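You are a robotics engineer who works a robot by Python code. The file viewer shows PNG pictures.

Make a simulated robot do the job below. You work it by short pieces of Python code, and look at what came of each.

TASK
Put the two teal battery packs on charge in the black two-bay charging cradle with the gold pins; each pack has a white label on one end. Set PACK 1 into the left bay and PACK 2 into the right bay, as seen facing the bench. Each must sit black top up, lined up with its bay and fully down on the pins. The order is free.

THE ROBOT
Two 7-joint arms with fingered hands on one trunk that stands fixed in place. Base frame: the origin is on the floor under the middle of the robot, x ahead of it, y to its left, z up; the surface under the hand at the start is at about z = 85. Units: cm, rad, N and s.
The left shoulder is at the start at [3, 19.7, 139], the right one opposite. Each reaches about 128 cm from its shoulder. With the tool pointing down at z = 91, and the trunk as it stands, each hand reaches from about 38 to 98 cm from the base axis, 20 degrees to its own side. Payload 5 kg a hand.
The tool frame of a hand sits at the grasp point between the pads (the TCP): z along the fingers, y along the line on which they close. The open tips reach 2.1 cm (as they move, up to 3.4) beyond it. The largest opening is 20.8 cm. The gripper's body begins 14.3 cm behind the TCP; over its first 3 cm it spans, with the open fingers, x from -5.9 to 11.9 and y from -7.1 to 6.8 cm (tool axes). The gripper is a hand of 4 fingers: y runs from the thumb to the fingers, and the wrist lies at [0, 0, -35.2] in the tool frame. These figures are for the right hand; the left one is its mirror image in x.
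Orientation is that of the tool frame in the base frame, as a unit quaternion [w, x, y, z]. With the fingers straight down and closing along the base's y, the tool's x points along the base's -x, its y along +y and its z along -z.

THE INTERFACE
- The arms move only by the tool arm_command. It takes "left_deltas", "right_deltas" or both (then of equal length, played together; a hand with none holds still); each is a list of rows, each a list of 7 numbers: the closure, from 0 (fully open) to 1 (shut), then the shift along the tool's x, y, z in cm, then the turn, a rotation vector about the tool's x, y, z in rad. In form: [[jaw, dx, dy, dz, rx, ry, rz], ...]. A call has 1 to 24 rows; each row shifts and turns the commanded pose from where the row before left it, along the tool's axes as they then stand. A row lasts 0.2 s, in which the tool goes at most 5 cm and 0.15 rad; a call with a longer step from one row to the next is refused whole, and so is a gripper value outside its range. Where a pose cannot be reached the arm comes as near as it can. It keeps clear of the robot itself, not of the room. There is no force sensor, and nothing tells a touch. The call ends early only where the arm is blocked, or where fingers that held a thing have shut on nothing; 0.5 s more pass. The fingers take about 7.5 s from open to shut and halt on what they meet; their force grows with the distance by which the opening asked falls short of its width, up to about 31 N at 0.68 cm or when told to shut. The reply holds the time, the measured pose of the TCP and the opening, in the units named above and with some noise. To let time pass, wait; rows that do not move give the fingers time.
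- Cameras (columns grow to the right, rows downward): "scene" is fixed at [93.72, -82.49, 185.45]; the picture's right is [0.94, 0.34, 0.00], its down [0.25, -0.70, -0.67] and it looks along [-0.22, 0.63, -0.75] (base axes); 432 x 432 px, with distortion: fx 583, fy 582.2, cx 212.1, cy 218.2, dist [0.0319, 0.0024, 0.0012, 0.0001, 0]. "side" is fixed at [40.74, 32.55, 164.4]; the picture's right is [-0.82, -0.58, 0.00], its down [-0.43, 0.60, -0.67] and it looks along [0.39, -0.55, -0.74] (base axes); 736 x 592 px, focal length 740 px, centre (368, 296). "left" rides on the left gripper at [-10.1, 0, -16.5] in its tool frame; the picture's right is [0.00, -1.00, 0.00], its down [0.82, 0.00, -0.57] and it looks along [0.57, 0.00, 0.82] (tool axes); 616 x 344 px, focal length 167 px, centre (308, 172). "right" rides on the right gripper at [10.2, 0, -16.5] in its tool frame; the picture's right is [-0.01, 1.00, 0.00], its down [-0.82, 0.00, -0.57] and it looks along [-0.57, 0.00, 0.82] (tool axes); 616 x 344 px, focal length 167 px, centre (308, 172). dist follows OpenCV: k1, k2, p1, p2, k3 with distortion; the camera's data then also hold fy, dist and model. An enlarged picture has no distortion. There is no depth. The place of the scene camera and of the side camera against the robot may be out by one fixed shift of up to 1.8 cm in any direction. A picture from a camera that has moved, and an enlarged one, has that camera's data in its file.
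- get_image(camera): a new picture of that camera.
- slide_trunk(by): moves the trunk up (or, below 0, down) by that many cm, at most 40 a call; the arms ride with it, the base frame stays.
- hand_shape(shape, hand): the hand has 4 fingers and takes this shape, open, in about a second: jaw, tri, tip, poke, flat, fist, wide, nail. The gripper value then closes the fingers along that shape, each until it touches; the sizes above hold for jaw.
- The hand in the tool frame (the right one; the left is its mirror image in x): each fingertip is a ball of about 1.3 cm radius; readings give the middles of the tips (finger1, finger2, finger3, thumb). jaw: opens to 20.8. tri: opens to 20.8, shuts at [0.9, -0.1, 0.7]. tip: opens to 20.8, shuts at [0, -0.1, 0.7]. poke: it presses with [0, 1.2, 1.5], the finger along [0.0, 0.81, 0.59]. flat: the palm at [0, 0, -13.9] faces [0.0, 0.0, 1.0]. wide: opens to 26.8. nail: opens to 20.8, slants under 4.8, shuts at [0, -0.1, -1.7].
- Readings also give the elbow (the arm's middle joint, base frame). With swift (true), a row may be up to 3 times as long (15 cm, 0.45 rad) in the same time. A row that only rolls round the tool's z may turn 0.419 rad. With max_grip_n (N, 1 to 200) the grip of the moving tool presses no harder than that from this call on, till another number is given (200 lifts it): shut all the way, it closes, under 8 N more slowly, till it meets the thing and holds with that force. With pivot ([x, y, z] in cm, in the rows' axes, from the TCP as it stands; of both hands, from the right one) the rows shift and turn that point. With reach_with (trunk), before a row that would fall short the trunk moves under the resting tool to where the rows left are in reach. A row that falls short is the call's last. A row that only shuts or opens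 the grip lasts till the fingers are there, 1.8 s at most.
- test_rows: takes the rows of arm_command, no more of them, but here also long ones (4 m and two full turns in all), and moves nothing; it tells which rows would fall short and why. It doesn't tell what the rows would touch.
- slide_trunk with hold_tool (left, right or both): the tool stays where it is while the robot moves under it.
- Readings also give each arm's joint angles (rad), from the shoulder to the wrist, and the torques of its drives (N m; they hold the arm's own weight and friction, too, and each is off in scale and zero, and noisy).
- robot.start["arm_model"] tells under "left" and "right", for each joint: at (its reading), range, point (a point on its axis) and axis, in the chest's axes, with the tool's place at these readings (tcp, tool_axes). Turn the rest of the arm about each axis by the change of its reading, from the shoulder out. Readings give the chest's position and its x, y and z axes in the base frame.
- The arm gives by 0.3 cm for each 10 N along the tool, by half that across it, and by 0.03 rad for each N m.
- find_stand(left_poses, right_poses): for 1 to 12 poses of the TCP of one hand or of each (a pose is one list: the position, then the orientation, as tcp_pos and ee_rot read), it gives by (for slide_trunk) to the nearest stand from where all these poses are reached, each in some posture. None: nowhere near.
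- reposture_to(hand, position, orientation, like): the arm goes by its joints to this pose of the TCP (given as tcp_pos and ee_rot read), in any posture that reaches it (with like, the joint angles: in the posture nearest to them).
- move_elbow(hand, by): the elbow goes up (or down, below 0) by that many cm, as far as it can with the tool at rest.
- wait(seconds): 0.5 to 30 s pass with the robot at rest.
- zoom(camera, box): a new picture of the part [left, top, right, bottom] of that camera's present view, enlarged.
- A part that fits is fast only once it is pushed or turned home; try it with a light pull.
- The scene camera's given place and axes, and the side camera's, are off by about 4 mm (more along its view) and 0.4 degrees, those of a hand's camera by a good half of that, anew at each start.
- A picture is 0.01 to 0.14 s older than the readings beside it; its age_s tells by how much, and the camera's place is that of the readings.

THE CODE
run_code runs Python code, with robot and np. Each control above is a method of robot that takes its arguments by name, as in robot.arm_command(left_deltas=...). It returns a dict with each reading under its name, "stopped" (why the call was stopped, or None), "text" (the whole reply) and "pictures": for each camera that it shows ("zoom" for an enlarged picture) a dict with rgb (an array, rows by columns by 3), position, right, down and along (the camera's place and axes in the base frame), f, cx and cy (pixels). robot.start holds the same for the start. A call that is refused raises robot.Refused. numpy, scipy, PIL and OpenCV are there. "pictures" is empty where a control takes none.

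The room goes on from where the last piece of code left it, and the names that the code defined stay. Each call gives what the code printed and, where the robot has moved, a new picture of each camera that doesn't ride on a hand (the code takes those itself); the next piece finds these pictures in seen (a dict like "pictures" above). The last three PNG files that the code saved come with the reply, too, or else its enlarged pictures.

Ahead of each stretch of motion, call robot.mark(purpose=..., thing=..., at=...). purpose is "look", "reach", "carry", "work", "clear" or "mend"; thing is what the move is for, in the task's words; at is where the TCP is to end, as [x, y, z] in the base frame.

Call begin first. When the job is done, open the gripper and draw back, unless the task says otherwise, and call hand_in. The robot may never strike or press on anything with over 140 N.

Request:
begin()

```text
The code runs in /workdir/runs/start0.
t: 0.0
left_tcp_pos: [75.17, 22.21, 115.4]
left_ee_rot: [-0.001, 0.0, 1.0, 0.0]
left_opening: 20.76
left_shape: jaw
left_fingertips: [[-3.71, 11.65, 0.83], [-0.03, 11.62, 0.84], [3.67, 11.77, 0.83], [-0.02, -12.04, 0.58]]
left_joint angles: [-0.164, 0.682, -0.209, 1.522, -0.267, 0.96, 1.726]
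left_joint torques: [-19.5, -45.89, 6.22, -18.92, -0.42, 0.0, -0.06]
left_elbow: [36.12, 26.95, 172.77]
right_tcp_pos: [67.85, -32.66, 112.36]
right_ee_rot: [0.0, 0.001, 1.0, -0.001]
right_opening: 20.79
right_shape: jaw
right_fingertips: [[3.69, 11.6, 0.87], [-0.06, 11.59, 0.76], [-3.81, 11.57, 0.88], [-0.03, -11.91, 0.65]]
right_joint angles: [0.23, 0.552, 0.119, 1.737, -0.541, 0.883, -1.347]
right_joint torques: [-16.67, -41.76, 9.68, -14.66, -0.32, 0.3, 0.21]
right_elbow: [30.94, -38.79, 172.85]
trunk travel left (down, up): [-24.2, 24.8]
chest position: [0.62, -0.13, 138.76]
chest axes: [[1.0, -0.0004, -0.0044], [0.0004, 1.0, 0.0004], [0.0044, -0.0004, 1.0]]
at 0 s; pictures: scene, side
```

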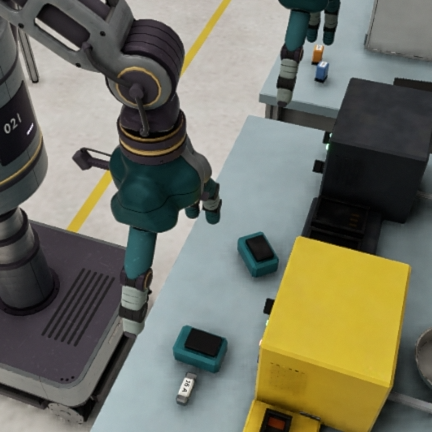

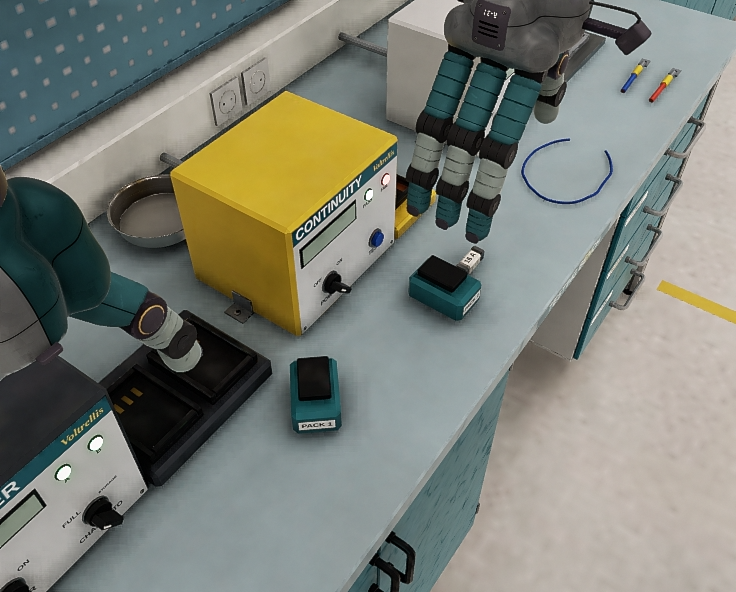

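```python
from PIL import Image
import json
print(robot.start.keys())
print(robot.start['arm_model'])
def save(p,name,scale=1):
    im=Image.fromarray(p['rgb'])
    if scale!=1: im=im.resize((int(im.width*scale),int(im.height*scale)),Image.LANCZOS)
    im.save(name)
def info(p): return {k:(np.round(v,4).tolist() if not isinstance(v,str) else v) for k,v in p.items() if k!='rgb'}
L0=robot.get_image(camera='left')['pictures']['left']; R0=robot.get_image(camera='right')['pictures']['right']
print(info(L0),info(R0))
save(L0,'L0.png',2);save(R0,'R0.png',2)
for k,p in robot.start['pictures'].items(): print(k,info(p))
```

```text
dict_keys(['stopped', 'text', 't', 'left_tcp_pos', 'left_ee_rot', 'left_opening', 'left_shape', 'left_fingertips', 'left_joint angles', 'left_joint torques', 'left_elbow', 'right_tcp_pos', 'right_ee_rot', 'right_opening', 'right_shape', 'right_fingertips', 'right_joint angles', 'right_joint torques', 'right_elbow', 'trunk travel left (down, up)', 'chest position', 'chest axes', 'pictures', 'arm_model'])
{'left': {'at': [-0.16354, 0.68277, -0.20892, 1.52263, -0.26773, 0.9608, 1.72613], 'range': [[-2.25147, 2.25147], [-1.46608, 2.05949], [-2.56563, 2.56563], [0.03491, 2.56563], [-2.86234, 2.86234], [-2.00713, 2.00713], [-3.00197, 3.00197]], 'point': [[2.47, 13.64, -16.54], [2.39, 19.75, 0.17], [11.28, 22.18, 11.18], [35.4, 27.29, 34.25], [49.41, 26.24, 29.67], [73.86, 22.42, 12.66], [73.91, 22.41, 5.66]], 'axis': [[-0.0041, 0.3433, 0.9392], [0.1643, 0.9267, -0.338], [-0.6192, -0.1698, -0.7667], [0.0015, 0.9761, -0.2174], [-0.8142, 0.1274, 0.5665], [0.1551, 0.9879, 0.0007], [-0.0078, 0.0005, 1.0]], 'slides': [False, False, False, False, False, False, False], 'tcp': [74.13, 22.4, -22.56], 'tool_axes': [[-1.0, 0.0004, -0.0078], [0.0004, 1.0, -0.0005], [0.0078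, -0.0005, -1.0]]}, 'right': {'at': [0.22951, 0.55117, 0.11938, 1.7359, -0.5407, 0.88279, -1.34652], 'range': [[-2.25147, 2.25147], [-1.46608, 2.05949], [-2.56563, 2.56563], [0.03491, 2.56563], [-2.86234, 2.86234], [-2.00713, 2.00713], [-3.00197, 3.00197]], 'point': [[2.47, -13.53, -16.53], [2.39, -19.63, 0.19], [9.67, -25.42, 11.12], [30.31, -38.49, 34.43], [43.78, -37.71, 28.42], [66.55, -32.56, 9.52], [66.6, -32.57, 2.52]], 'axis': [[0.0041, 0.3425, -0.9395], [0.2261, 0.9149, 0.3345], [0.5067, -0.4037, 0.7618], [0.1253, 0.9087, 0.3982], [0.7581, 0.1712, -0.6293], [-0.222, 0.975, -0.0022], [0.0078, -0.0004, -1.0]], 'slides': [False, False, False, False, False, False, False], 'tcp': [66.82, -32.58, -25.69], 'tool_axes': [[-1.0, 0.0004, -0.0078], [0.0004, 1.0, -0.0004], [0.0078, -0.0004, -1.0]]}}
{'position': [85.34, 22.21, 131.87], 'right': [0.0042, -1.0, -0.0011], 'down': [-0.8194, -0.0041, 0.5733], 'along': [-0.5733, -0.0015, -0.8194], 'f': 167.2, 'cx': 308.0, 'cy': 172.0, 'age_s': 0.051} {'position': [57.66, -32.68, 128.81], 'right': [0.0051, 1.0, -0.0003], 'down': [0.821, -0.004, 0.5708], 'along': [0.5707, -0.0032, -0.8211], 'f': 167.2, 'cx': 308.0, 'cy': 172.0, 'age_s': 0.032}
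scene {'position': [93.72, -82.49, 185.45], 'right': [0.9421, 0.3354, 0.0], 'down': [0.25, -0.7021, -0.6668], 'along': [-0.2237, 0.6282, -0.7452], 'f': 583.0, 'cx': 212.1, 'cy': 218.2, 'fy': 582.2, 'dist': [0.0319, 0.0024, 0.0012, 0.0001, 0.0], 'model': 'radial', 'age_s': 0.102}
right {'position': [57.66, -32.68, 128.81], 'right': [0.0051, 1.0, -0.0003], 'down': [0.821, -0.004, 0.5708], 'along': [0.5707, -0.0032, -0.8211], 'f': 167.2, 'cx': 308.0, 'cy': 172.0, 'age_s': 0.032}
left {'position': [85.34, 22.21, 131.87], 'right': [0.0042, -1.0, -0.0011], 'down': [-0.8194, -0.0041, 0.5733], 'along': [-0.5733, -0.0015, -0.8194], 'f': 167.2, 'cx': 308.0, 'cy': 172.0, 'age_s': 0.051}
side {'position': [40.74, 32.55, 164.4], 'right': [-0.8159, -0.5782, 0.0], 'down': [-0.4271, 0.6027, -0.674], 'along': [0.3897, -0.5499, -0.7387], 'f': 739.8, 'cx': 368.0, 'cy': 296.0, 'age_s': 0.118}
at 0 s; pictures: L0.png, R0.png
```

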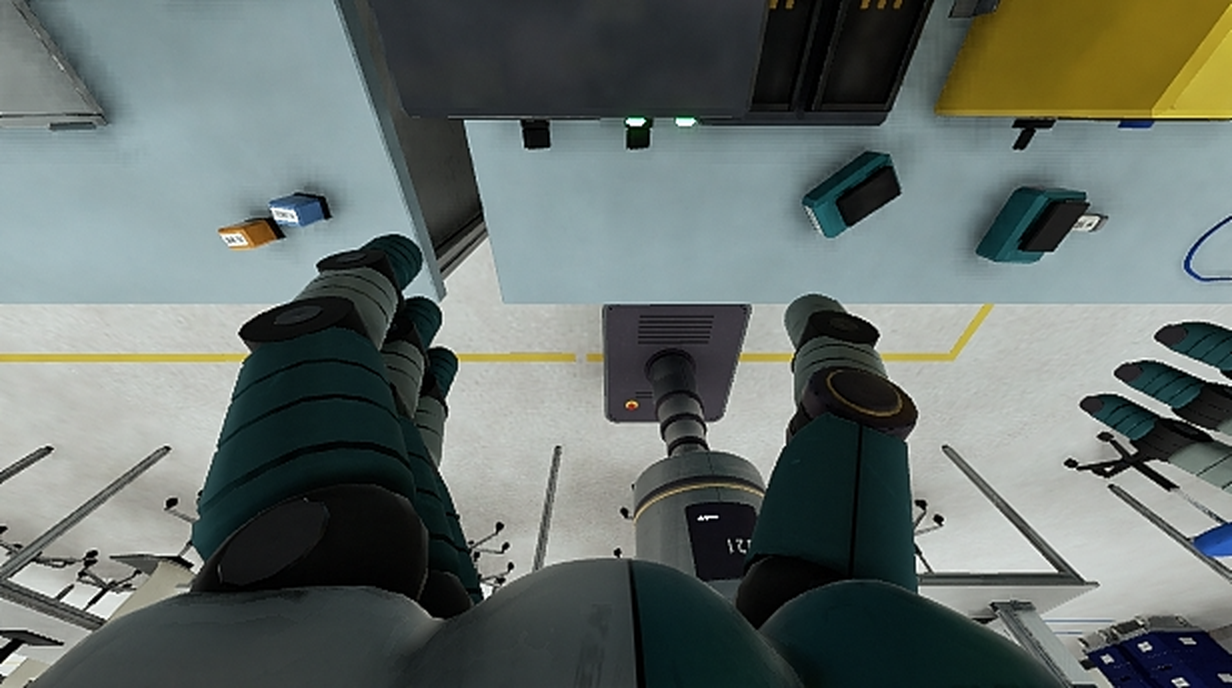

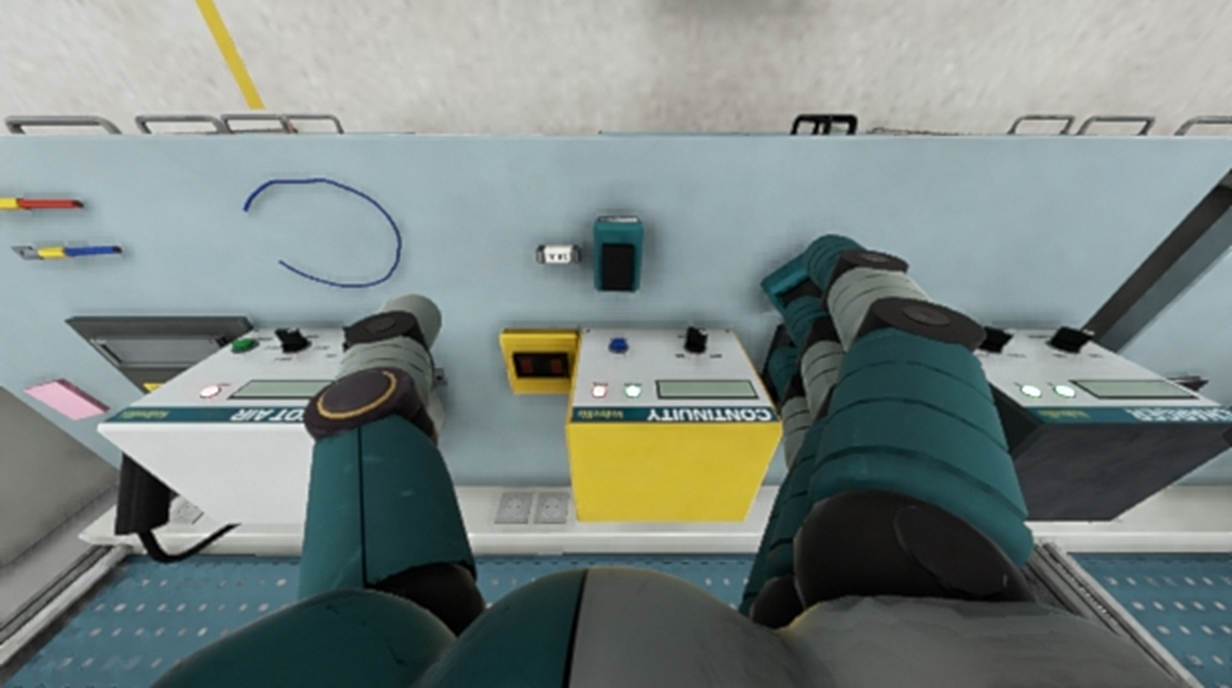

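```python
def zoom(cam,box,name):
    p=robot.zoom(camera=cam,box=box)['pictures']['zoom']
    save(p,name); print(name,p['rgb'].shape,info(p)); return p
Zc=zoom('side',[90,300,290,500],'Zc.png')
Z1=zoom('side',[255,335,375,455],'Z1.png')
Z2=zoom('side',[385,225,505,345],'Z2.png')
```

```text
Zc.png (592, 736, 3) {'position': [40.74, 32.55, 164.4], 'right': [-0.8159, -0.5782, 0.0], 'down': [-0.4271, 0.6027, -0.674], 'along': [0.3897, -0.5499, -0.7387], 'f': 2189.9, 'cx': 894.9, 'cy': -11.8, 'age_s': 0.118}
Z1.png (592, 736, 3) {'position': [40.74, 32.55, 164.4], 'right': [-0.8159, -0.5782, 0.0], 'down': [-0.4271, 0.6027, -0.674], 'along': [0.3897, -0.5499, -0.7387], 'f': 3649.8, 'cx': 629.5, 'cy': -192.4, 'age_s': 0.118}
Z2.png (592, 736, 3) {'position': [40.74, 32.55, 164.4], 'right': [-0.8159, -0.5782, 0.0], 'down': [-0.4271, 0.6027, -0.674], 'along': [0.3897, -0.5499, -0.7387], 'f': 3649.8, 'cx': -11.9, 'cy': 350.3, 'age_s': 0.118}
at 0 s; pictures: Zc.png, Z1.png, Z2.png
```

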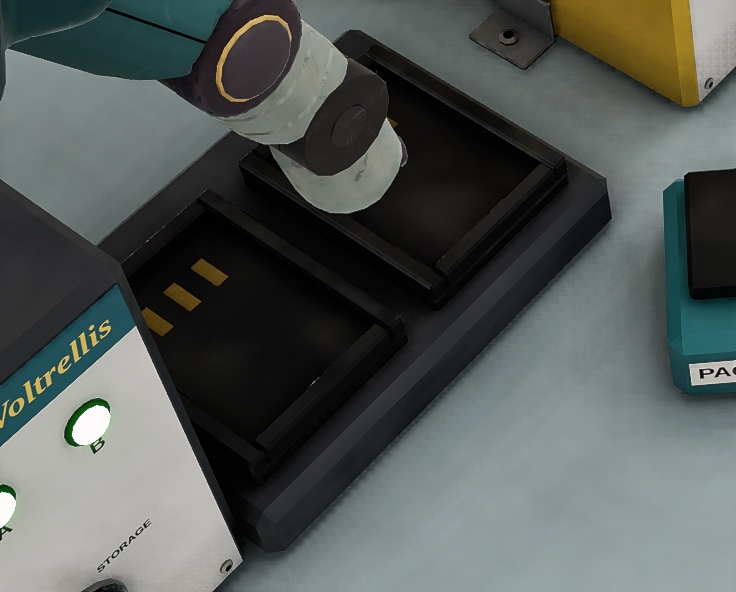

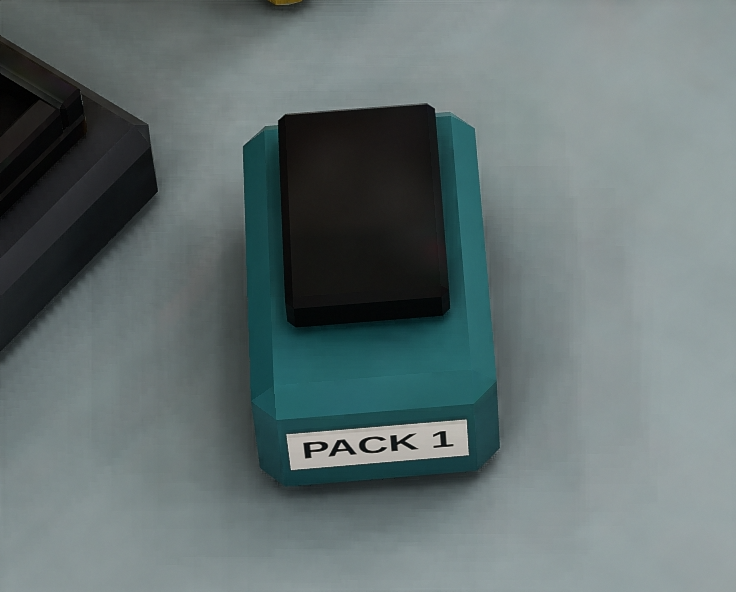

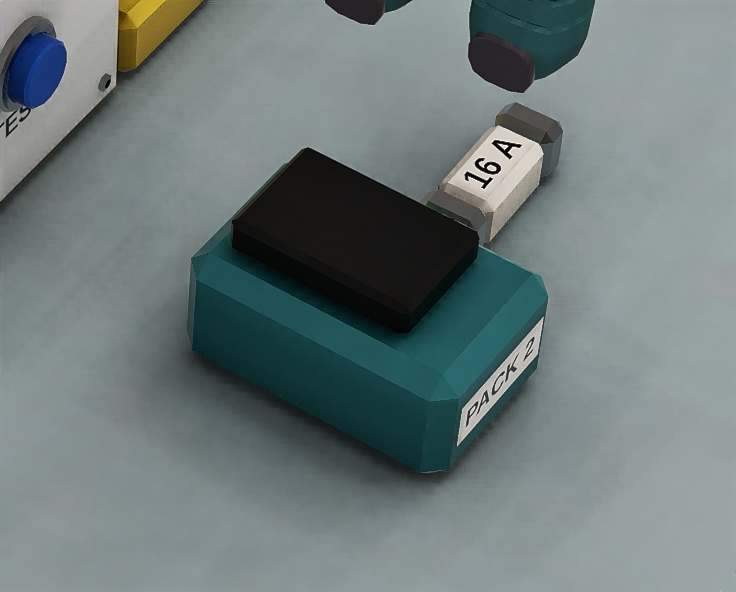

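```python
def bright(p,name,g=0.5):
    a=(p['rgb']/255.0)**g
    Image.fromarray((a*255).astype(np.uint8)).save(name)
Sc=zoom('scene',[290,175,400,285],'Sc.png'); bright(Sc,'Sc.png',0.55)
S1=zoom('scene',[222,218,294,290],'S1.png')
S2=zoom('scene',[155,315,245,410],'S2.png')
```

```text
Sc.png (432, 432, 3) {'position': [93.72, -82.49, 185.45], 'right': [0.9421, 0.3354, 0.0], 'down': [0.25, -0.7021, -0.6668], 'along': [-0.2237, 0.6282, -0.7452], 'f': 2289.3, 'cx': -304.5, 'cy': 169.7, 'age_s': 0.102}
S1.png (432, 432, 3) {'position': [93.72, -82.49, 185.45], 'right': [0.9421, 0.3354, 0.0], 'down': [0.25, -0.7021, -0.6668], 'along': [-0.2237, 0.6282, -0.7452], 'f': 3495.8, 'cx': -59.2, 'cy': 1.3, 'age_s': 0.102}
S2.png (432, 432, 3) {'position': [93.72, -82.49, 185.45], 'right': [0.9421, 0.3354, 0.0], 'down': [0.25, -0.7021, -0.6668], 'along': [-0.2237, 0.6282, -0.7452], 'f': 2669.2, 'cx': 271.2, 'cy': -443.2, 'age_s': 0.102}
at 0 s; pictures: Sc.png, S1.png, S2.png
```

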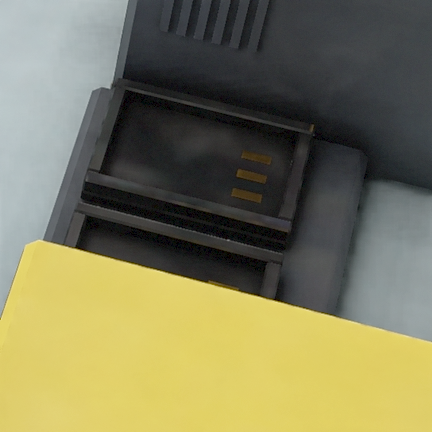

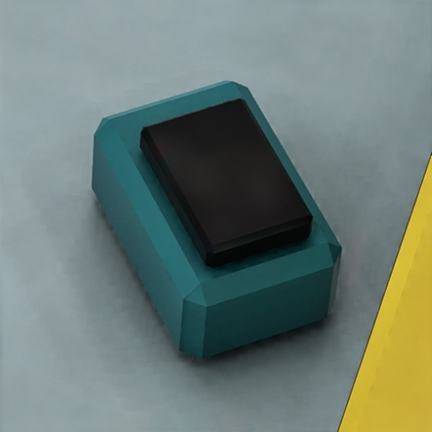

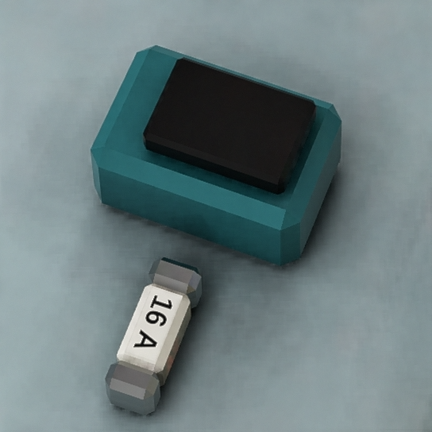

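```python
Lc=zoom('left',[365,0,475,80],'Lc.png'); bright(Lc,'Lc.png',0.55)
L1=zoom('left',[385,65,470,130],'L1.png')
R2=zoom('right',[260,95,345,160],'R2.png')
```

```text
Lc.png (344, 616, 3) {'position': [85.34, 22.21, 131.87], 'right': [0.0042, -1.0, -0.0011], 'down': [-0.8194, -0.0041, 0.5733], 'along': [-0.5733, -0.0015, -0.8194], 'f': 718.9, 'cx': -173.6, 'cy': 739.6, 'age_s': 0.051}
L1.png (344, 616, 3) {'position': [85.34, 22.21, 131.87], 'right': [0.0042, -1.0, -0.0011], 'down': [-0.8194, -0.0041, 0.5733], 'along': [-0.5733, -0.0015, -0.8194], 'f': 884.8, 'cx': -324.4, 'cy': 566.3, 'age_s': 0.051}
R2.png (344, 616, 3) {'position': [57.66, -32.68, 128.81], 'right': [0.0051, 1.0, -0.0003], 'down': [0.821, -0.004, 0.5708], 'along': [0.5707, -0.0032, -0.8211], 'f': 884.8, 'cx': 337.1, 'cy': 407.5, 'age_s': 0.032}
at 0 s; pictures: Lc.png, L1.png, R2.png
```

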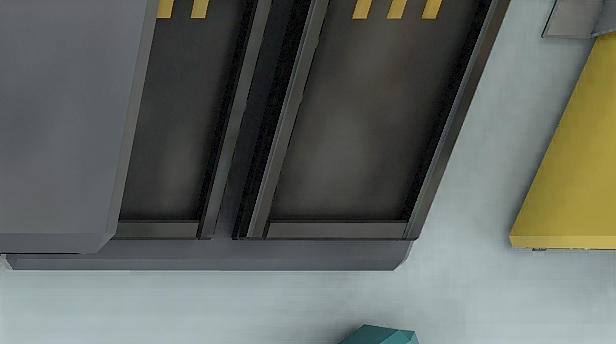

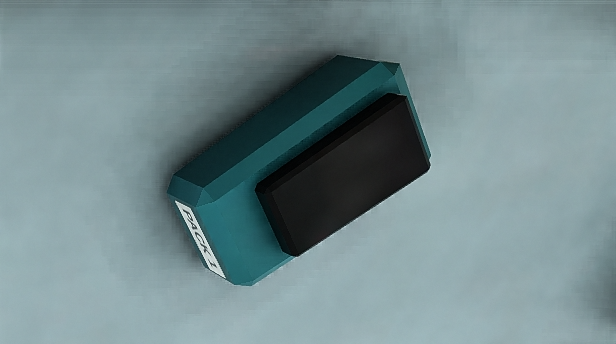

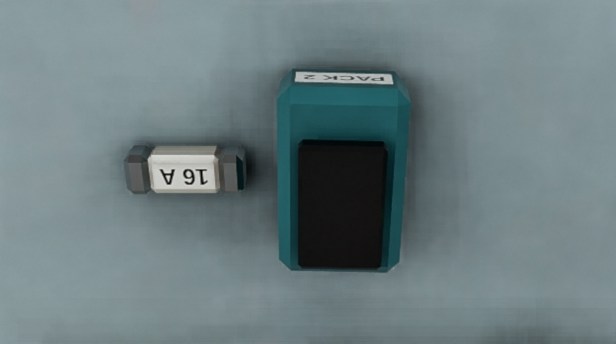

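```python
def ray(p,uv):
    d=np.array(p['along'])+np.array(p['right'])*(uv[0]-p['cx'])/p['f']+np.array(p['down'])*(uv[1]-p['cy'])/p.get('fy',p['f'])
    return np.array(p['position'],float),d/np.linalg.norm(d)
def onz(p,uv,z):
    o,d=ray(p,uv); return o+d*(z-o[2])/d[2]
def tri(*obs):
    A=np.zeros((3,3));b=np.zeros(3);R=[]
    for p,uv in obs:
        o,d=ray(p,uv);M=np.eye(3)-np.outer(d,d);A+=M;b+=M@o;R.append((o,M))
    x=np.linalg.solve(A,b)
    return np.round(x,2),[round(float(np.linalg.norm(M@(x-o))),2) for o,M in R]
def proj(p,X):
    X=np.atleast_2d(X)-np.array(p['position'])
    z=X@np.array(p['along'])
    return np.stack([p['cx']+p['f']*(X@np.array(p['right']))/z,p['cy']+p.get('fy',p['f'])*(X@np.array(p['down']))/z],1)
print('P2 black top')
for r,z,s in [((300,265),(307,149),(283,178)),((381,266),(233,222),(316,101)),((386,147),(405,315),(179,59)),((301,145),(479,233),(144,135))]:
    print(tri((R2,r),(Z2,z)),tri((R2,r),(S2,s)),tri((Z2,z),(S2,s)))
print('P1 black top')
for l,z,s in [((406,97),(283,116),(312,217)),((430,166),(432,105),(209,249)),((296,254),(446,297),(142,129)),((268,192),(291,309),(243,99))]:
    print(tri((L1,l),(Z1,z)),tri((L1,l),(S1,s)),tri((Z1,z),(S1,s)))
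print('pins left bay')
for l,z,s in [((199,18),(221,280),(262,199)),((164,18),(193,305),(266,180))]:
    print(tri((Lc,l),(Zc,z)),tri((Lc,l),(Sc,s)),tri((Zc,z),(Sc,s)))
for l,z,s in [((199,18),(221,280),(233,192)),((164,18),(193,305),(237,174))]:
    print(tri((Lc,l),(Zc,z)),tri((Lc,l),(Sc,s)),tri((Zc,z),(Sc,s)))
```

```text
P2 black top
(array([ 76.67, -34.58,  89.95]), [0.32, 0.32]) (array([ 76.38, -34.06,  90.83]), [0.65, 0.65]) (array([ 76.66, -33.66,  91.03]), [0.16, 0.16])
(array([ 76.7 , -30.67,  90.13]), [0.36, 0.36]) (array([ 76.51, -30.24,  90.61]), [0.61, 0.61]) (array([ 76.78, -29.98,  91.03]), [0.14, 0.14])
(array([ 70.93, -30.56,  90.01]), [0.33, 0.33]) (array([ 70.68, -30.26,  90.79]), [0.51, 0.51]) (array([ 70.96, -29.87,  90.87]), [0.04, 0.04])
(array([ 70.76, -34.32,  90.22]), [0.34, 0.34]) (array([ 70.58, -33.97,  90.83]), [0.52, 0.52]) (array([ 70.88, -33.66,  90.99]), [0.08, 0.08])
P1 black top
(array([80.45, -8.2 , 90.86]), [0.27, 0.27]) (array([80.56, -7.85, 90.87]), [0.14, 0.14]) (array([80.59, -8.24, 91.21]), [0.19, 0.19])
(array([ 77.75, -10.83,  90.49]), [0.3, 0.3]) (array([ 77.75, -10.27,  90.72]), [0.01, 0.01]) (array([ 77.69, -10.71,  91.19]), [0.15, 0.15])
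(array([73.96, -6.45, 90.45]), [0.22, 0.22]) (array([74.01, -5.98, 90.76]), [0.02, 0.02]) (array([73.92, -6.31, 91.07]), [0.16, 0.16])
(array([76.69, -3.88, 90.77]), [0.18, 0.18]) (array([76.85, -3.57, 90.92]), [0.13, 0.13]) (array([76.82, -3.85, 91.08]), [0.22, 0.22])
pins left bay
(array([92.82,  6.7 , 90.42]), [0.18, 0.18]) (array([94.16,  6.63, 89.48]), [1.18, 1.18]) (array([94.62,  6.36, 89.31]), [0.88, 0.88])
(array([92.8,  8.2, 90.5]), [0.16, 0.16]) (array([94.14,  8.11, 89.47]), [1.16, 1.16]) (array([94.61,  7.88, 89.29]), [0.84, 0.84])
(array([92.82,  6.7 , 90.42]), [0.18, 0.18]) (array([93.33,  6.64, 89.65]), [0.39, 0.39]) (array([93.53,  6.37, 89.84]), [0.23, 0.23])
(array([92.8,  8.2, 90.5]), [0.16, 0.16]) (array([93.31,  8.1 , 89.6 ]), [0.36, 0.36]) (array([93.53,  7.86, 89.8 ]), [0.18, 0.18])
at 0 s; pictures: none, as the robot has not moved
```

```python
Za=zoom('side',[100,355,225,480],'Za.png'); bright(Za,'Za.png',0.5)
Zb=zoom('side',[150,300,280,420],'Zb.png'); bright(Zb,'Zb.png',0.5)
Sa=zoom('scene',[303,190,379,266],'Sa.png'); 
a=(Sa['rgb']/255.0)**0.5
Image.fromarray((a*255).astype(np.uint8)).resize((864,864),Image.LANCZOS).save('Sa.png')
```

```text
Za.png (592, 736, 3) {'position': [40.74, 32.55, 164.4], 'right': [-0.8159, -0.5782, 0.0], 'down': [-0.4271, 0.6027, -0.674], 'along': [0.3897, -0.5499, -0.7387], 'f': 3503.8, 'cx': 1341.2, 'cy': -279.4, 'age_s': 0.118}
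Zb.png (592, 736, 3) {'position': [40.74, 32.55, 164.4], 'right': [-0.8159, -0.5782, 0.0], 'down': [-0.4271, 0.6027, -0.674], 'along': [0.3897, -0.5499, -0.7387], 'f': 3649.8, 'cx': 1122.8, 'cy': -19.7, 'age_s': 0.118}
Sa.png (432, 432, 3) {'position': [93.72, -82.49, 185.45], 'right': [0.9421, 0.3354, 0.0], 'down': [0.25, -0.7021, -0.6668], 'along': [-0.2237, 0.6282, -0.7452], 'f': 3313.0, 'cx': -515.1, 'cy': 160.3, 'age_s': 0.102}
at 0 s; pictures: Za.png, Zb.png, Sa.png
```

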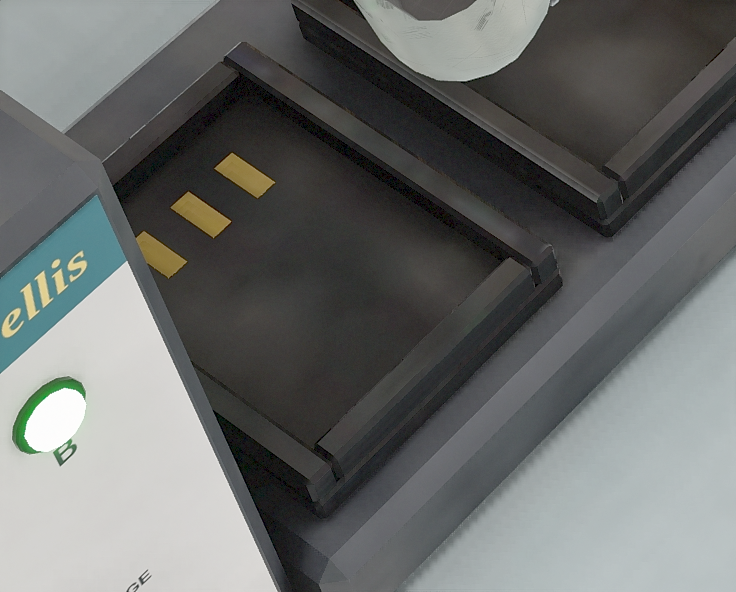

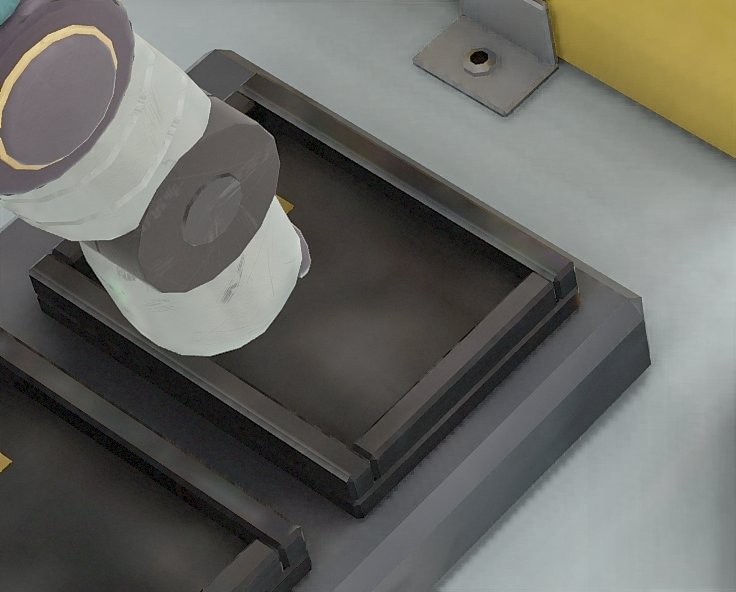

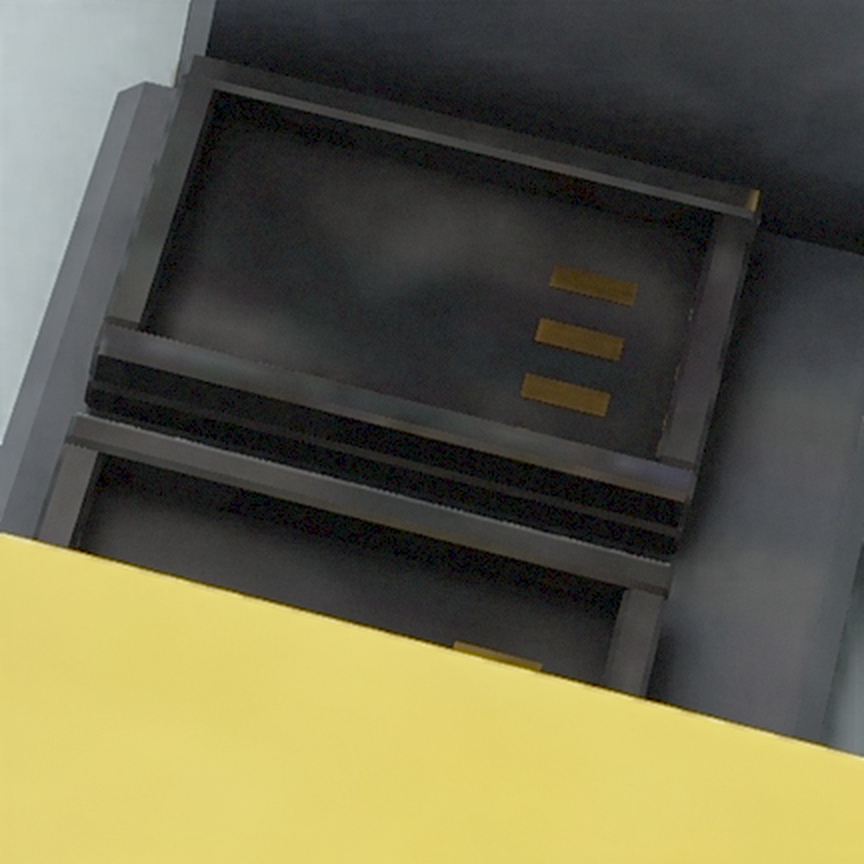

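```python
Zy=zoom('side',[270,120,450,345],'Zy.png')
Ry=zoom('right',[240,155,400,225],'Ry.png')
Rc=zoom('right',[470,150,616,232],'Rc.png')
```

```text
Zy.png (592, 736, 3) {'position': [40.74, 32.55, 164.4], 'right': [-0.8159, -0.5782, 0.0], 'down': [-0.4271, 0.6027, -0.674], 'along': [0.3897, -0.5499, -0.7387], 'f': 1946.5, 'cx': 389.0, 'cy': 463.1, 'age_s': 0.118}
Ry.png (344, 616, 3) {'position': [57.66, -32.68, 128.81], 'right': [0.0051, 1.0, -0.0003], 'down': [0.821, -0.004, 0.5708], 'along': [0.5707, -0.0032, -0.8211], 'f': 643.7, 'cx': 261.8, 'cy': 102.7, 'age_s': 0.032}
Rc.png (344, 616, 3) {'position': [57.66, -32.68, 128.81], 'right': [0.0051, 1.0, -0.0003], 'down': [0.821, -0.004, 0.5708], 'along': [0.5707, -0.0032, -0.8211], 'f': 701.4, 'cx': -676.1, 'cy': 92.3, 'age_s': 0.032}
at 0 s; pictures: Zy.png, Ry.png, Rc.png
```

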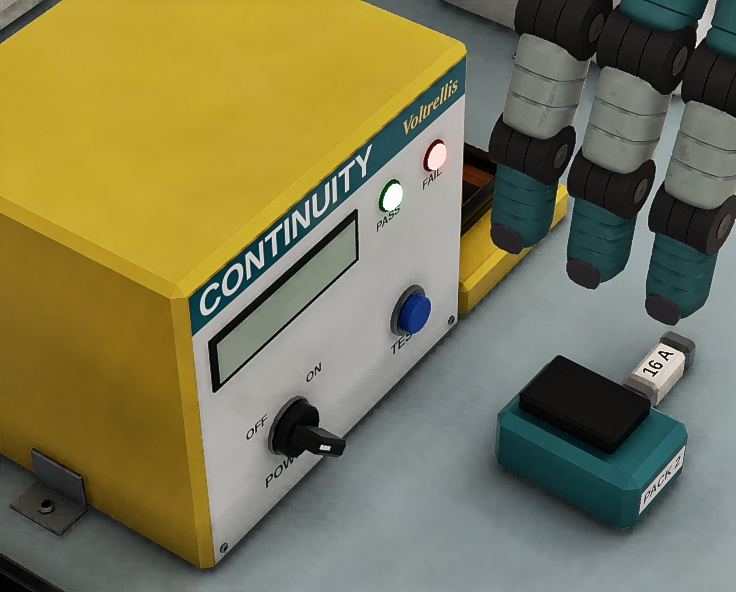

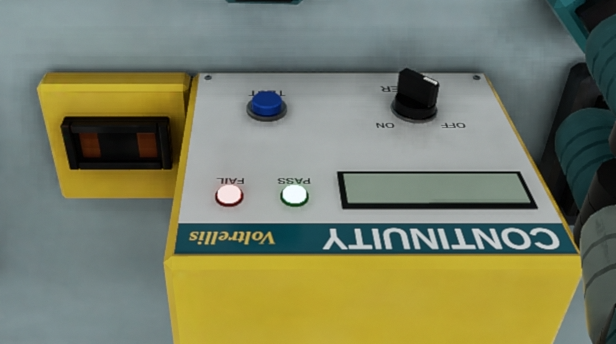

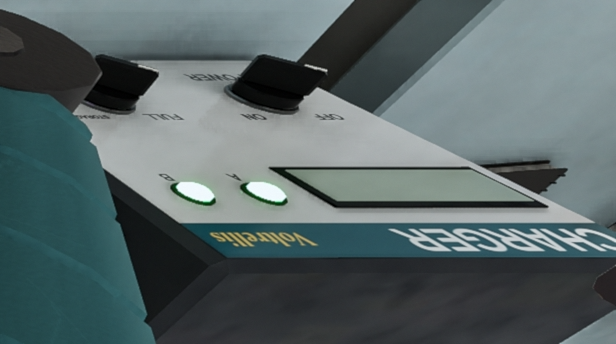

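```python
Zh=zoom('side',[0,360,200,592],'Zh.png')
Lh=zoom('left',[290,0,500,118],'Lh.png'); bright(Lh,'Lh.png',0.7)
Sh=zoom('scene',[230,60,432,290],'Sh.png'); save(Sh,'Sh.png',2)
```

```text
Zh.png (592, 736, 3) {'position': [40.74, 32.55, 164.4], 'right': [-0.8159, -0.5782, 0.0], 'down': [-0.4271, 0.6027, -0.674], 'along': [0.3897, -0.5499, -0.7387], 'f': 1887.8, 'cx': 939.0, 'cy': -163.3, 'age_s': 0.118}
Lh.png (344, 616, 3) {'position': [85.34, 22.21, 131.87], 'right': [0.0042, -1.0, -0.0011], 'down': [-0.8194, -0.0041, 0.5733], 'along': [-0.5733, -0.0015, -0.8194], 'f': 487.4, 'cx': 54.4, 'cy': 501.4, 'age_s': 0.051}
Sh.png (432, 432, 3) {'position': [93.72, -82.49, 185.45], 'right': [0.9421, 0.3354, 0.0], 'down': [0.25, -0.7021, -0.6668], 'along': [-0.2237, 0.6282, -0.7452], 'f': 1094.9, 'cx': 17.4, 'cy': 297.1, 'age_s': 0.102}
at 0 s; pictures: Zh.png, Lh.png, Sh.png
```

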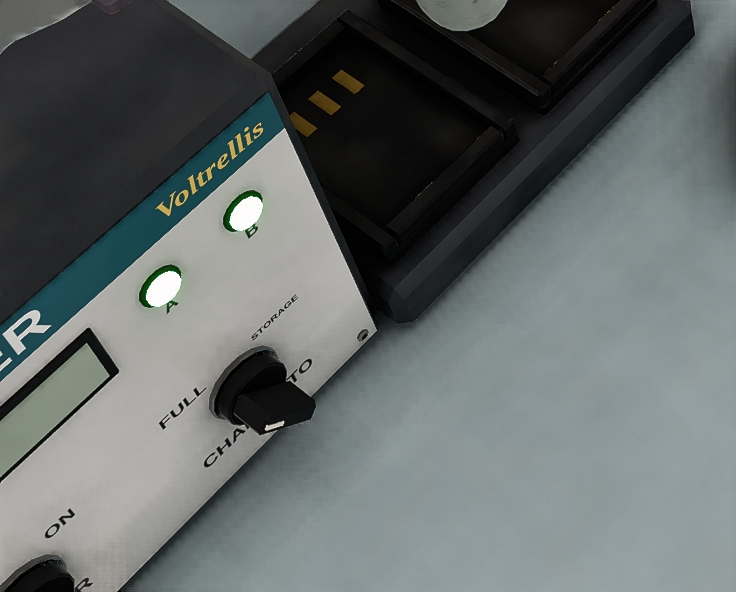

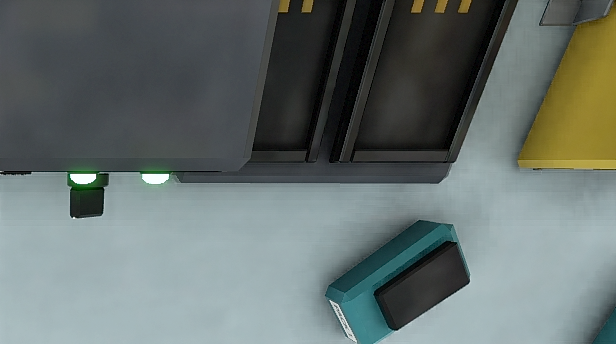

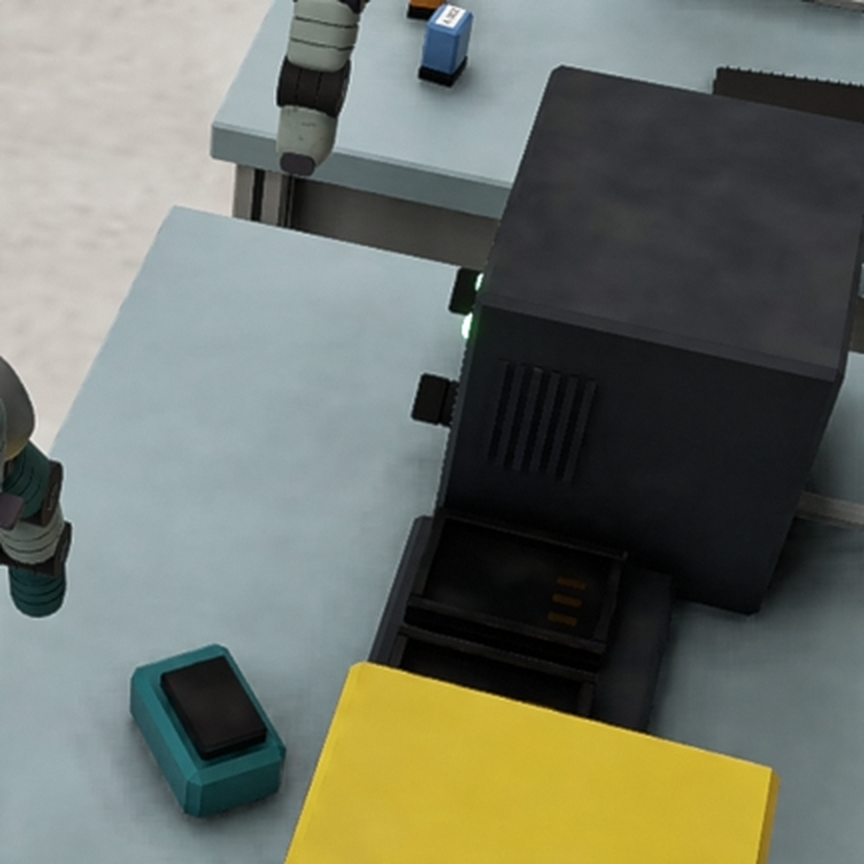

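```python
from scipy.optimize import least_squares
from scipy.spatial.transform import Rotation as Rot
for p in (Zc,Z1,Z2,Za,Zb,Zy,Zh): p['cam']='side'
for p in (Sc,S1,S2,Sa,Sh): p['cam']='scene'
for p in (L0,Lc,L1,Lh): p['cam']='left'
for p in (R0,R2,Ry,Rc): p['cam']='right'
CAMS=['side','scene','left','right']
def corr(p,C):
    c=C[p['cam']]
    A=np.array([p['right'],p['down'],p['along']],float).T
    u,s,vt=np.linalg.svd(A);A=u@vt
    A2=A@Rot.from_rotvec(c[3:6]).as_matrix()
    q=dict(p)
    q['position']=np.array(p['position'])+(c[:3] if p['cam'] in('side','scene') else A@c[:3])
    q['right'],q['down'],q['along']=A2.T
    return q
h=lambda uv:(uv[0]/2,uv[1]/2)
PT={}
for i,(r,z,s) in enumerate([((300,265),(307,149),(283,178)),((381,266),(233,222),(316,101)),((386,147),(405,315),(179,59)),((301,145),(479,233),(144,135))]): PT['p2b%d'%i]=[(R2,r,2.5),(Z2,z,5),(S2,s,3)]
for i,(l,z,s) in enumerate([((406,97),(283,116),(312,217)),((430,166),(432,105),(209,249)),((296,254),(446,297),(142,129)),((268,192),(291,309),(243,99))]): PT['p1b%d'%i]=[(L1,l,2.5),(Z1,z,5),(S1,s,3)]
for i,(z,l) in enumerate([((286,434),(190,208)),((467,419),(226,278)),((469,455),(210,269)),((291,470),(175,201))]): PT['p1l%d'%i]=[(Z1,z,1.5),(L1,l,1.5)]
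for i,(z,r) in enumerate([((461,409),(393,84)),((544,317),(295,82)),((538,355),(296,71)),((457,448),(391,73))]): PT['p2l%d'%i]=[(Z2,z,1.5),(R2,r,1.2)]
for i,(z,r) in enumerate([((216,341),(530,203)),((355,219),(347,203)),((355,259),(343,175)),((220,381),(517,176)),((224,547),(476,77)),((452,320),(208,77)),((189,297),(578,253)),((466,55),(175,253)),((465,94),(178,223)),((193,334),(562,223))]): PT['y%d'%i]=[(Zy,z,1.5),(Ry,r,1.2)]
for i,(z,r) in enumerate([((269,92),(228,257)),((284,128),(180,223)),((89,328),(335,207)),((119,372),(269,167))]): PT['c%d'%i]=[(Zh,z,1.5),(Rc,r,1.5)]
pa=[((233,153),(606,416)),((215,168),(610,393)),((257,198),(527,373)),((275,182),(522,396)),((189,192),(620,360)),((171,208),(624,338)),((214,237),(541,319)),((232,221),(536,341)),((145,231),(633,306)),((169,278),(555,266)),((187,261),(550,287))]
for i,(z,s) in enumerate(pa): PT['pin%d'%i]=[(Za,z,1.5),(Sa,h(s),1)]
PT['pin2'].append((Lc,(191,18),1));PT['pin3'].append((Lc,(206,18),1));PT['pin7'].append((Lc,(171,18),1))
def bundle(PT,extra=None):
    names=list(PT)
    X0=np.array([tri(*[(p,uv) for p,uv,s in PT[n]])[0] for n in names])
    def unpack(v):
        sh=v[:3];C={c:v[3+6*i:9+6*i].copy() for i,c in enumerate(CAMS)}
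        for c in('side','scene'):C[c][:3]+=sh
        return C,v[27:].reshape(-1,3)
    def res(v):
        C,X=unpack(v);r=[v[:3]/1.0]
        for i,c in enumerate(CAMS):
            k=1 if i<2 else 0.6
            r.append(v[3+6*i:6+6*i]/(0.3*k));r.append(v[6+6*i:9+6*i]/(0.0045*k))
        cache={}
        for n,x in zip(names,X):
            for p,uv,s in PT[n]:
                if id(p) not in cache: cache[id(p)]=corr(p,C)
                r.append((proj(cache[id(p)],x)[0]-uv)/s)
        if extra: r.append(extra(dict(zip(names,X)),C))
        return np.concatenate(r)
    s=least_squares(res,np.r_[np.zeros(27),X0.ravel()],loss='soft_l1')
    C,X=unpack(s.x)
    print('cost',s.cost,len(s.fun),'shift',s.x[:3].round(2))
    return C,dict(zip(names,X))
def extra(X,C):
    r=[]
    for g in (['p2b%d'%i for i in range(4)]+['p1b%d'%i for i in range(4)],['pin%d'%i for i in range(11)],['y6','y7'],['y4','y5'],['p1l0','p1l1','p2l0','p2l1'],['p1l2','p1l3','p2l2','p2l3']):
        z=np.array([X[n][2] for n in g]);r+=list((z-z.mean())/0.03)
    g=['y%d'%i for i in range(10)];z=np.array([X[n][0] for n in g]);r+=list((z-z.mean())/0.15)
    return np.array(r)
C,X=bundle(PT,extra)
for c in C: print(c,C[c][:3].round(2),np.degrees(C[c][3:]).round(2))
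for n in X: print(n,X[n].round(2))
```

```text
cost 13.180066917534324 254 shift [-0.46 -0.12 -0.58]
side [-0.49 -0.02 -0.44] [-0.02  0.04 -0.06]
scene [-0.46 -0.23 -0.78] [-0.31 -0.07  0.12]
left [ 0.08  0.03 -0.14] [0.03 0.03 0.12]
right [ 0.09 -0.08  0.06] [ 0.04  0.06 -0.18]
p2b0 [ 76.3  -34.39  89.82]
p2b1 [ 76.4  -30.6   89.82]
p2b2 [ 70.56 -30.52  89.82]
p2b3 [ 70.47 -34.31  89.82]
p1b0 [80.31 -8.84 89.83]
p1b1 [ 77.45 -11.31  89.82]
p1b2 [73.65 -6.91 89.82]
p1b3 [76.52 -4.45 89.82]
p1l0 [75.3  -2.51 87.58]
p1l1 [71.96 -5.42 87.58]
p1l2 [71.95 -5.41 85.96]
p1l3 [75.28 -2.51 85.97]
p2l0 [ 68.41 -30.15  87.58]
p2l1 [ 68.28 -34.57  87.58]
p2l2 [ 68.24 -34.58  85.96]
p2l3 [ 68.35 -30.15  85.96]
y0 [ 84.87 -16.49 100.22]
y1 [ 84.87 -27.52 100.1 ]
y2 [ 84.89 -27.49  97.47]
y3 [ 84.85 -16.45  97.68]
y4 [ 84.96 -15.79  85.82]
y5 [ 84.92 -36.95  85.82]
y6 [ 84.97 -15.09 104.05]
y7 [ 84.95 -37.51 104.05]
y8 [ 85.   -37.59 101.61]
y9 [ 84.97 -15.1  101.74]
c0 [ 85.06  13.52 104.  ]
c1 [ 85.1   13.56 101.55]
c2 [ 85.09  23.3  100.35]
c3 [85.03 23.32 96.99]
pin0 [94.87  5.64 88.38]
pin1 [94.86  6.25 88.38]
pin2 [93.26  6.26 88.37]
pin3 [93.27  5.63 88.38]
pin4 [94.87  7.15 88.38]
pin5 [94.86  7.76 88.37]
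pin6 [93.26  7.73 88.37]
pin7 [93.26  7.13 88.37]
pin8 [94.87  8.64 88.37]
pin9 [93.26  9.24 88.36]
pin10 [93.27  8.63 88.37]
at 0 s; pictures: none, as the robot has not moved
```

```python
K=lambda p:corr(p,C)
def T(*o): return tri(*[(K(p),uv) for p,uv in o])
print('P2 teal')
print(T((Z2,(192,257)),(S2,(341,119))), T((Z2,(430,401)),(S2,(156,46))))
print('P1 teal')
print(T((Z1,(252,399)),(L1,(204,187))),T((Z1,(275,421)),(L1,(195,204))),T((Z1,(274,387)),(L1,(213,200))),T((Z1,(260,468)),(L1,(174,175))),T((Z1,(282,487)),(L1,(167,192))))
print(T((Z1,(243,147)),(L1,(380,62)),(S1,(342,247))),T((Z1,(266,127)),(L1,(393,76)),(S1,(326,243))),T((Z1,(475,127)),(S1,(184,299))),T((Z1,(451,113)),(S1,(200,283))))
print('bay L inner top corners')
print(T((Za,(240,78)),(Sa,h((661,456)))),T((Za,(507,258)),(Sa,h((141,329))),(Lc,(199,222))),T((Za,(317,444)),(Sa,h((215,90)))))
for z in (89.2,89.4,89.6):
  print(z)
  print(' Za',[onz(K(Za),uv,z).round(2)[:2] for uv in [(240,78),(507,258),(317,444)]])
  print(' Sa',[onz(K(Sa),h(uv),z).round(2)[:2] for uv in [(661,456),(141,329),(215,90),(716,211)]])
  print(' Zb',[onz(K(Zb),uv,z).round(2)[:2] for uv in [(255,104),(533,272),(354,444)]])
  print(' Lc',[onz(K(Lc),uv,z).round(2)[:2] for uv in [(199,222),(270,222),(407,222)]])
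print('yellow top',[onz(K(Sh),h(uv),104.4).round(2) for uv in [(358,663),(772,767)]])
print('charger top',[onz(K(Sh),h(uv),104.4).round(2) for uv in [(484,293),(836,370),(560,67)]])
```

```text
P2 teal
(array([ 77.4 , -30.18,  88.25]), [0.02, 0.02]) (array([ 69.04, -29.45,  88.15]), [0.01, 0.01])
P1 teal
(array([76.35, -2.53, 88.14]), [0.02, 0.02]) (array([75.56, -2.44, 87.99]), [0.01, 0.01]) (array([75.89, -2.87, 88.64]), [0.03, 0.03]) (array([76.3 , -2.46, 85.22]), [0.02, 0.02]) (array([75.5 , -2.36, 85.21]), [0.02, 0.02])
(array([81.42, -8.38, 88.15]), [0.01, 0.02, 0.03]) (array([80.96, -8.83, 88.75]), [0.08, 0.07, 0.06]) (array([ 76.89, -12.37,  88.19]), [0.01, 0.01]) (array([ 77.34, -11.99,  88.83]), [0.03, 0.03])
bay L inner top corners
(array([95.97,  4.18, 89.22]), [0.07, 0.07]) (array([86.08,  4.14, 89.24]), [0.06, 0.04, 0.03]) (array([86.04, 10.73, 89.32]), [0.01, 0.01])
89.2
 Za [array([95.91,  4.15]), array([86.17,  4.15]), array([86.12, 10.7 ])]
 Sa [array([96.03,  4.26]), array([86.06,  4.13]), array([86.02, 10.83]), array([95.94, 10.88])]
 Zb [array([96.01, -5.93]), array([86.12, -5.97]), array([86.15,  0.66])]
 Lc [array([86.05,  4.11]), array([86.06,  0.67]), array([86.08, -5.95])]
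89.4
 Za [array([95.76,  4.23]), array([86.04,  4.22]), array([86.  , 10.75])]
 Sa [array([96.03,  4.08]), array([86.07,  3.95]), array([86.04, 10.63]), array([95.94, 10.68])]
 Zb [array([95.86, -5.83]), array([86.  , -5.86]), array([86.03,  0.75])]
 Lc [array([86.05,  4.19]), array([86.06,  0.77]), array([86.08, -5.82])]
89.6
 Za [array([95.62,  4.3 ]), array([85.92,  4.3 ]), array([85.88, 10.81])]
 Sa [array([96.02,  3.9 ]), array([86.09,  3.77]), array([86.05, 10.44]), array([95.93, 10.49])]
 Zb [array([95.71, -5.72]), array([85.87, -5.76]), array([85.9 ,  0.83])]
 Lc [array([86.04,  4.27]), array([86.05,  0.87]), array([86.07, -5.69])]
yellow top [array([ 85.28, -14.82, 104.4 ]), array([104.62, -14.55, 104.4 ])]
charger top [array([ 85.4 ,  13.62, 104.4 ]), array([104.54,  13.69, 104.4 ]), array([ 85.44,  36.29, 104.4 ])]
at 0 s; pictures: none, as the robot has not moved
```

```python
def q2R(q): return Rot.from_quat([q[1],q[2],q[3],q[0]])
def R2q(R): x,y,z,w=R.as_quat(); return [w,x,y,z]
Rdown=q2R([0,0,1,0])
def ori(yaw,lean=0,pitch=0):
    # lean>0: wrist moves toward tool +x ; pitch>0: wrist moves toward tool +y
    return Rot.from_euler('z',yaw,degrees=True)*Rdown*Rot.from_euler('x',pitch,degrees=True)*Rot.from_euler('y',-lean,degrees=True)
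print(ori(90,15,3).apply([0,0,-35.2]))
def pose(p,R): return list(map(float,p))+list(map(float,R2q(R)))
for nm,p,R in [('p2',[72.84,-32.45,89.3],ori(88.8)),('bayR',[91,-2.62,93],ori(90)),('bayR up',[91,-2.62,98],ori(90)),('p1',[76.6,-7.4,89.3],ori(41,15))]+[('bayL %d %d'%(l,pt),[91,7.45-1.8*np.sin(np.radians(l)),93],ori(90,l,pt)) for l in (0,5,10,15,20) for pt in (0,2)]:
    r=robot.find_stand(right_poses=[pose(p,R)]); print(nm,r['text'].replace('\n',' | '))
for nm,p,R in [('bayL',[91,7.45,93],ori(90,10)),('bayL',[91,7.45,93],ori(-90,-10))]:
    r=robot.find_stand(left_poses=[pose(p,R)]); print('left',nm,r['text'].replace('\n',' | '))
# finger joints
def onx(p,uv,x):
    o,d=ray(p,uv); return o+d*(x-o[0])/d[0]
tl=np.array([75.17,22.21,115.4])
for w in (1.5,1.8):
  print(w,'thumb',[(onx(K(Zc),uv,75.17-w)-tl).round(1) for uv in [(254,58),(351,128)]],[(onx(K(L0),h(uv),75.17+w)-tl).round(1) for uv in [(863,397),(845,326)]])
  print('finger',[(onx(K(L0),h(uv),75.17+3.7+w)-tl).round(1) for uv in [(299,317),(348,259)]])
```

```text
[-1.77945334 -9.11043039 33.95399246]
p2 by: 0.0
bayR by: None
bayR up by: None
p1 by: 0.0
bayL 0 0 by: None
bayL 0 2 by: None
bayL 5 0 by: None
bayL 5 2 by: None
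bayL 10 0 by: None
bayL 10 2 by: None
bayL 15 0 by: None
bayL 15 2 by: None
bayL 20 0 by: None
bayL 20 2 by: None
left bayL by: None
left bayL by: None
1.5 thumb [array([-1.5, -9.4,  7.1]), array([ -1.5, -11.5,   2.2])] [array([ 1.5, -9.3,  7.5]), array([  1.5, -11.5,   2.5])]
finger [array([5.2, 9.3, 8. ]), array([ 5.2, 10.9,  3.4])]
1.8 thumb [array([-1.8, -9.2,  7.5]), array([ -1.8, -11.3,   2.6])] [array([ 1.8, -9. ,  7.8]), array([  1.8, -11.1,   3. ])]
finger [array([5.5, 8.7, 8.6]), array([ 5.5, 10.2,  4.1])]
at 0 s; pictures: scene, side
```

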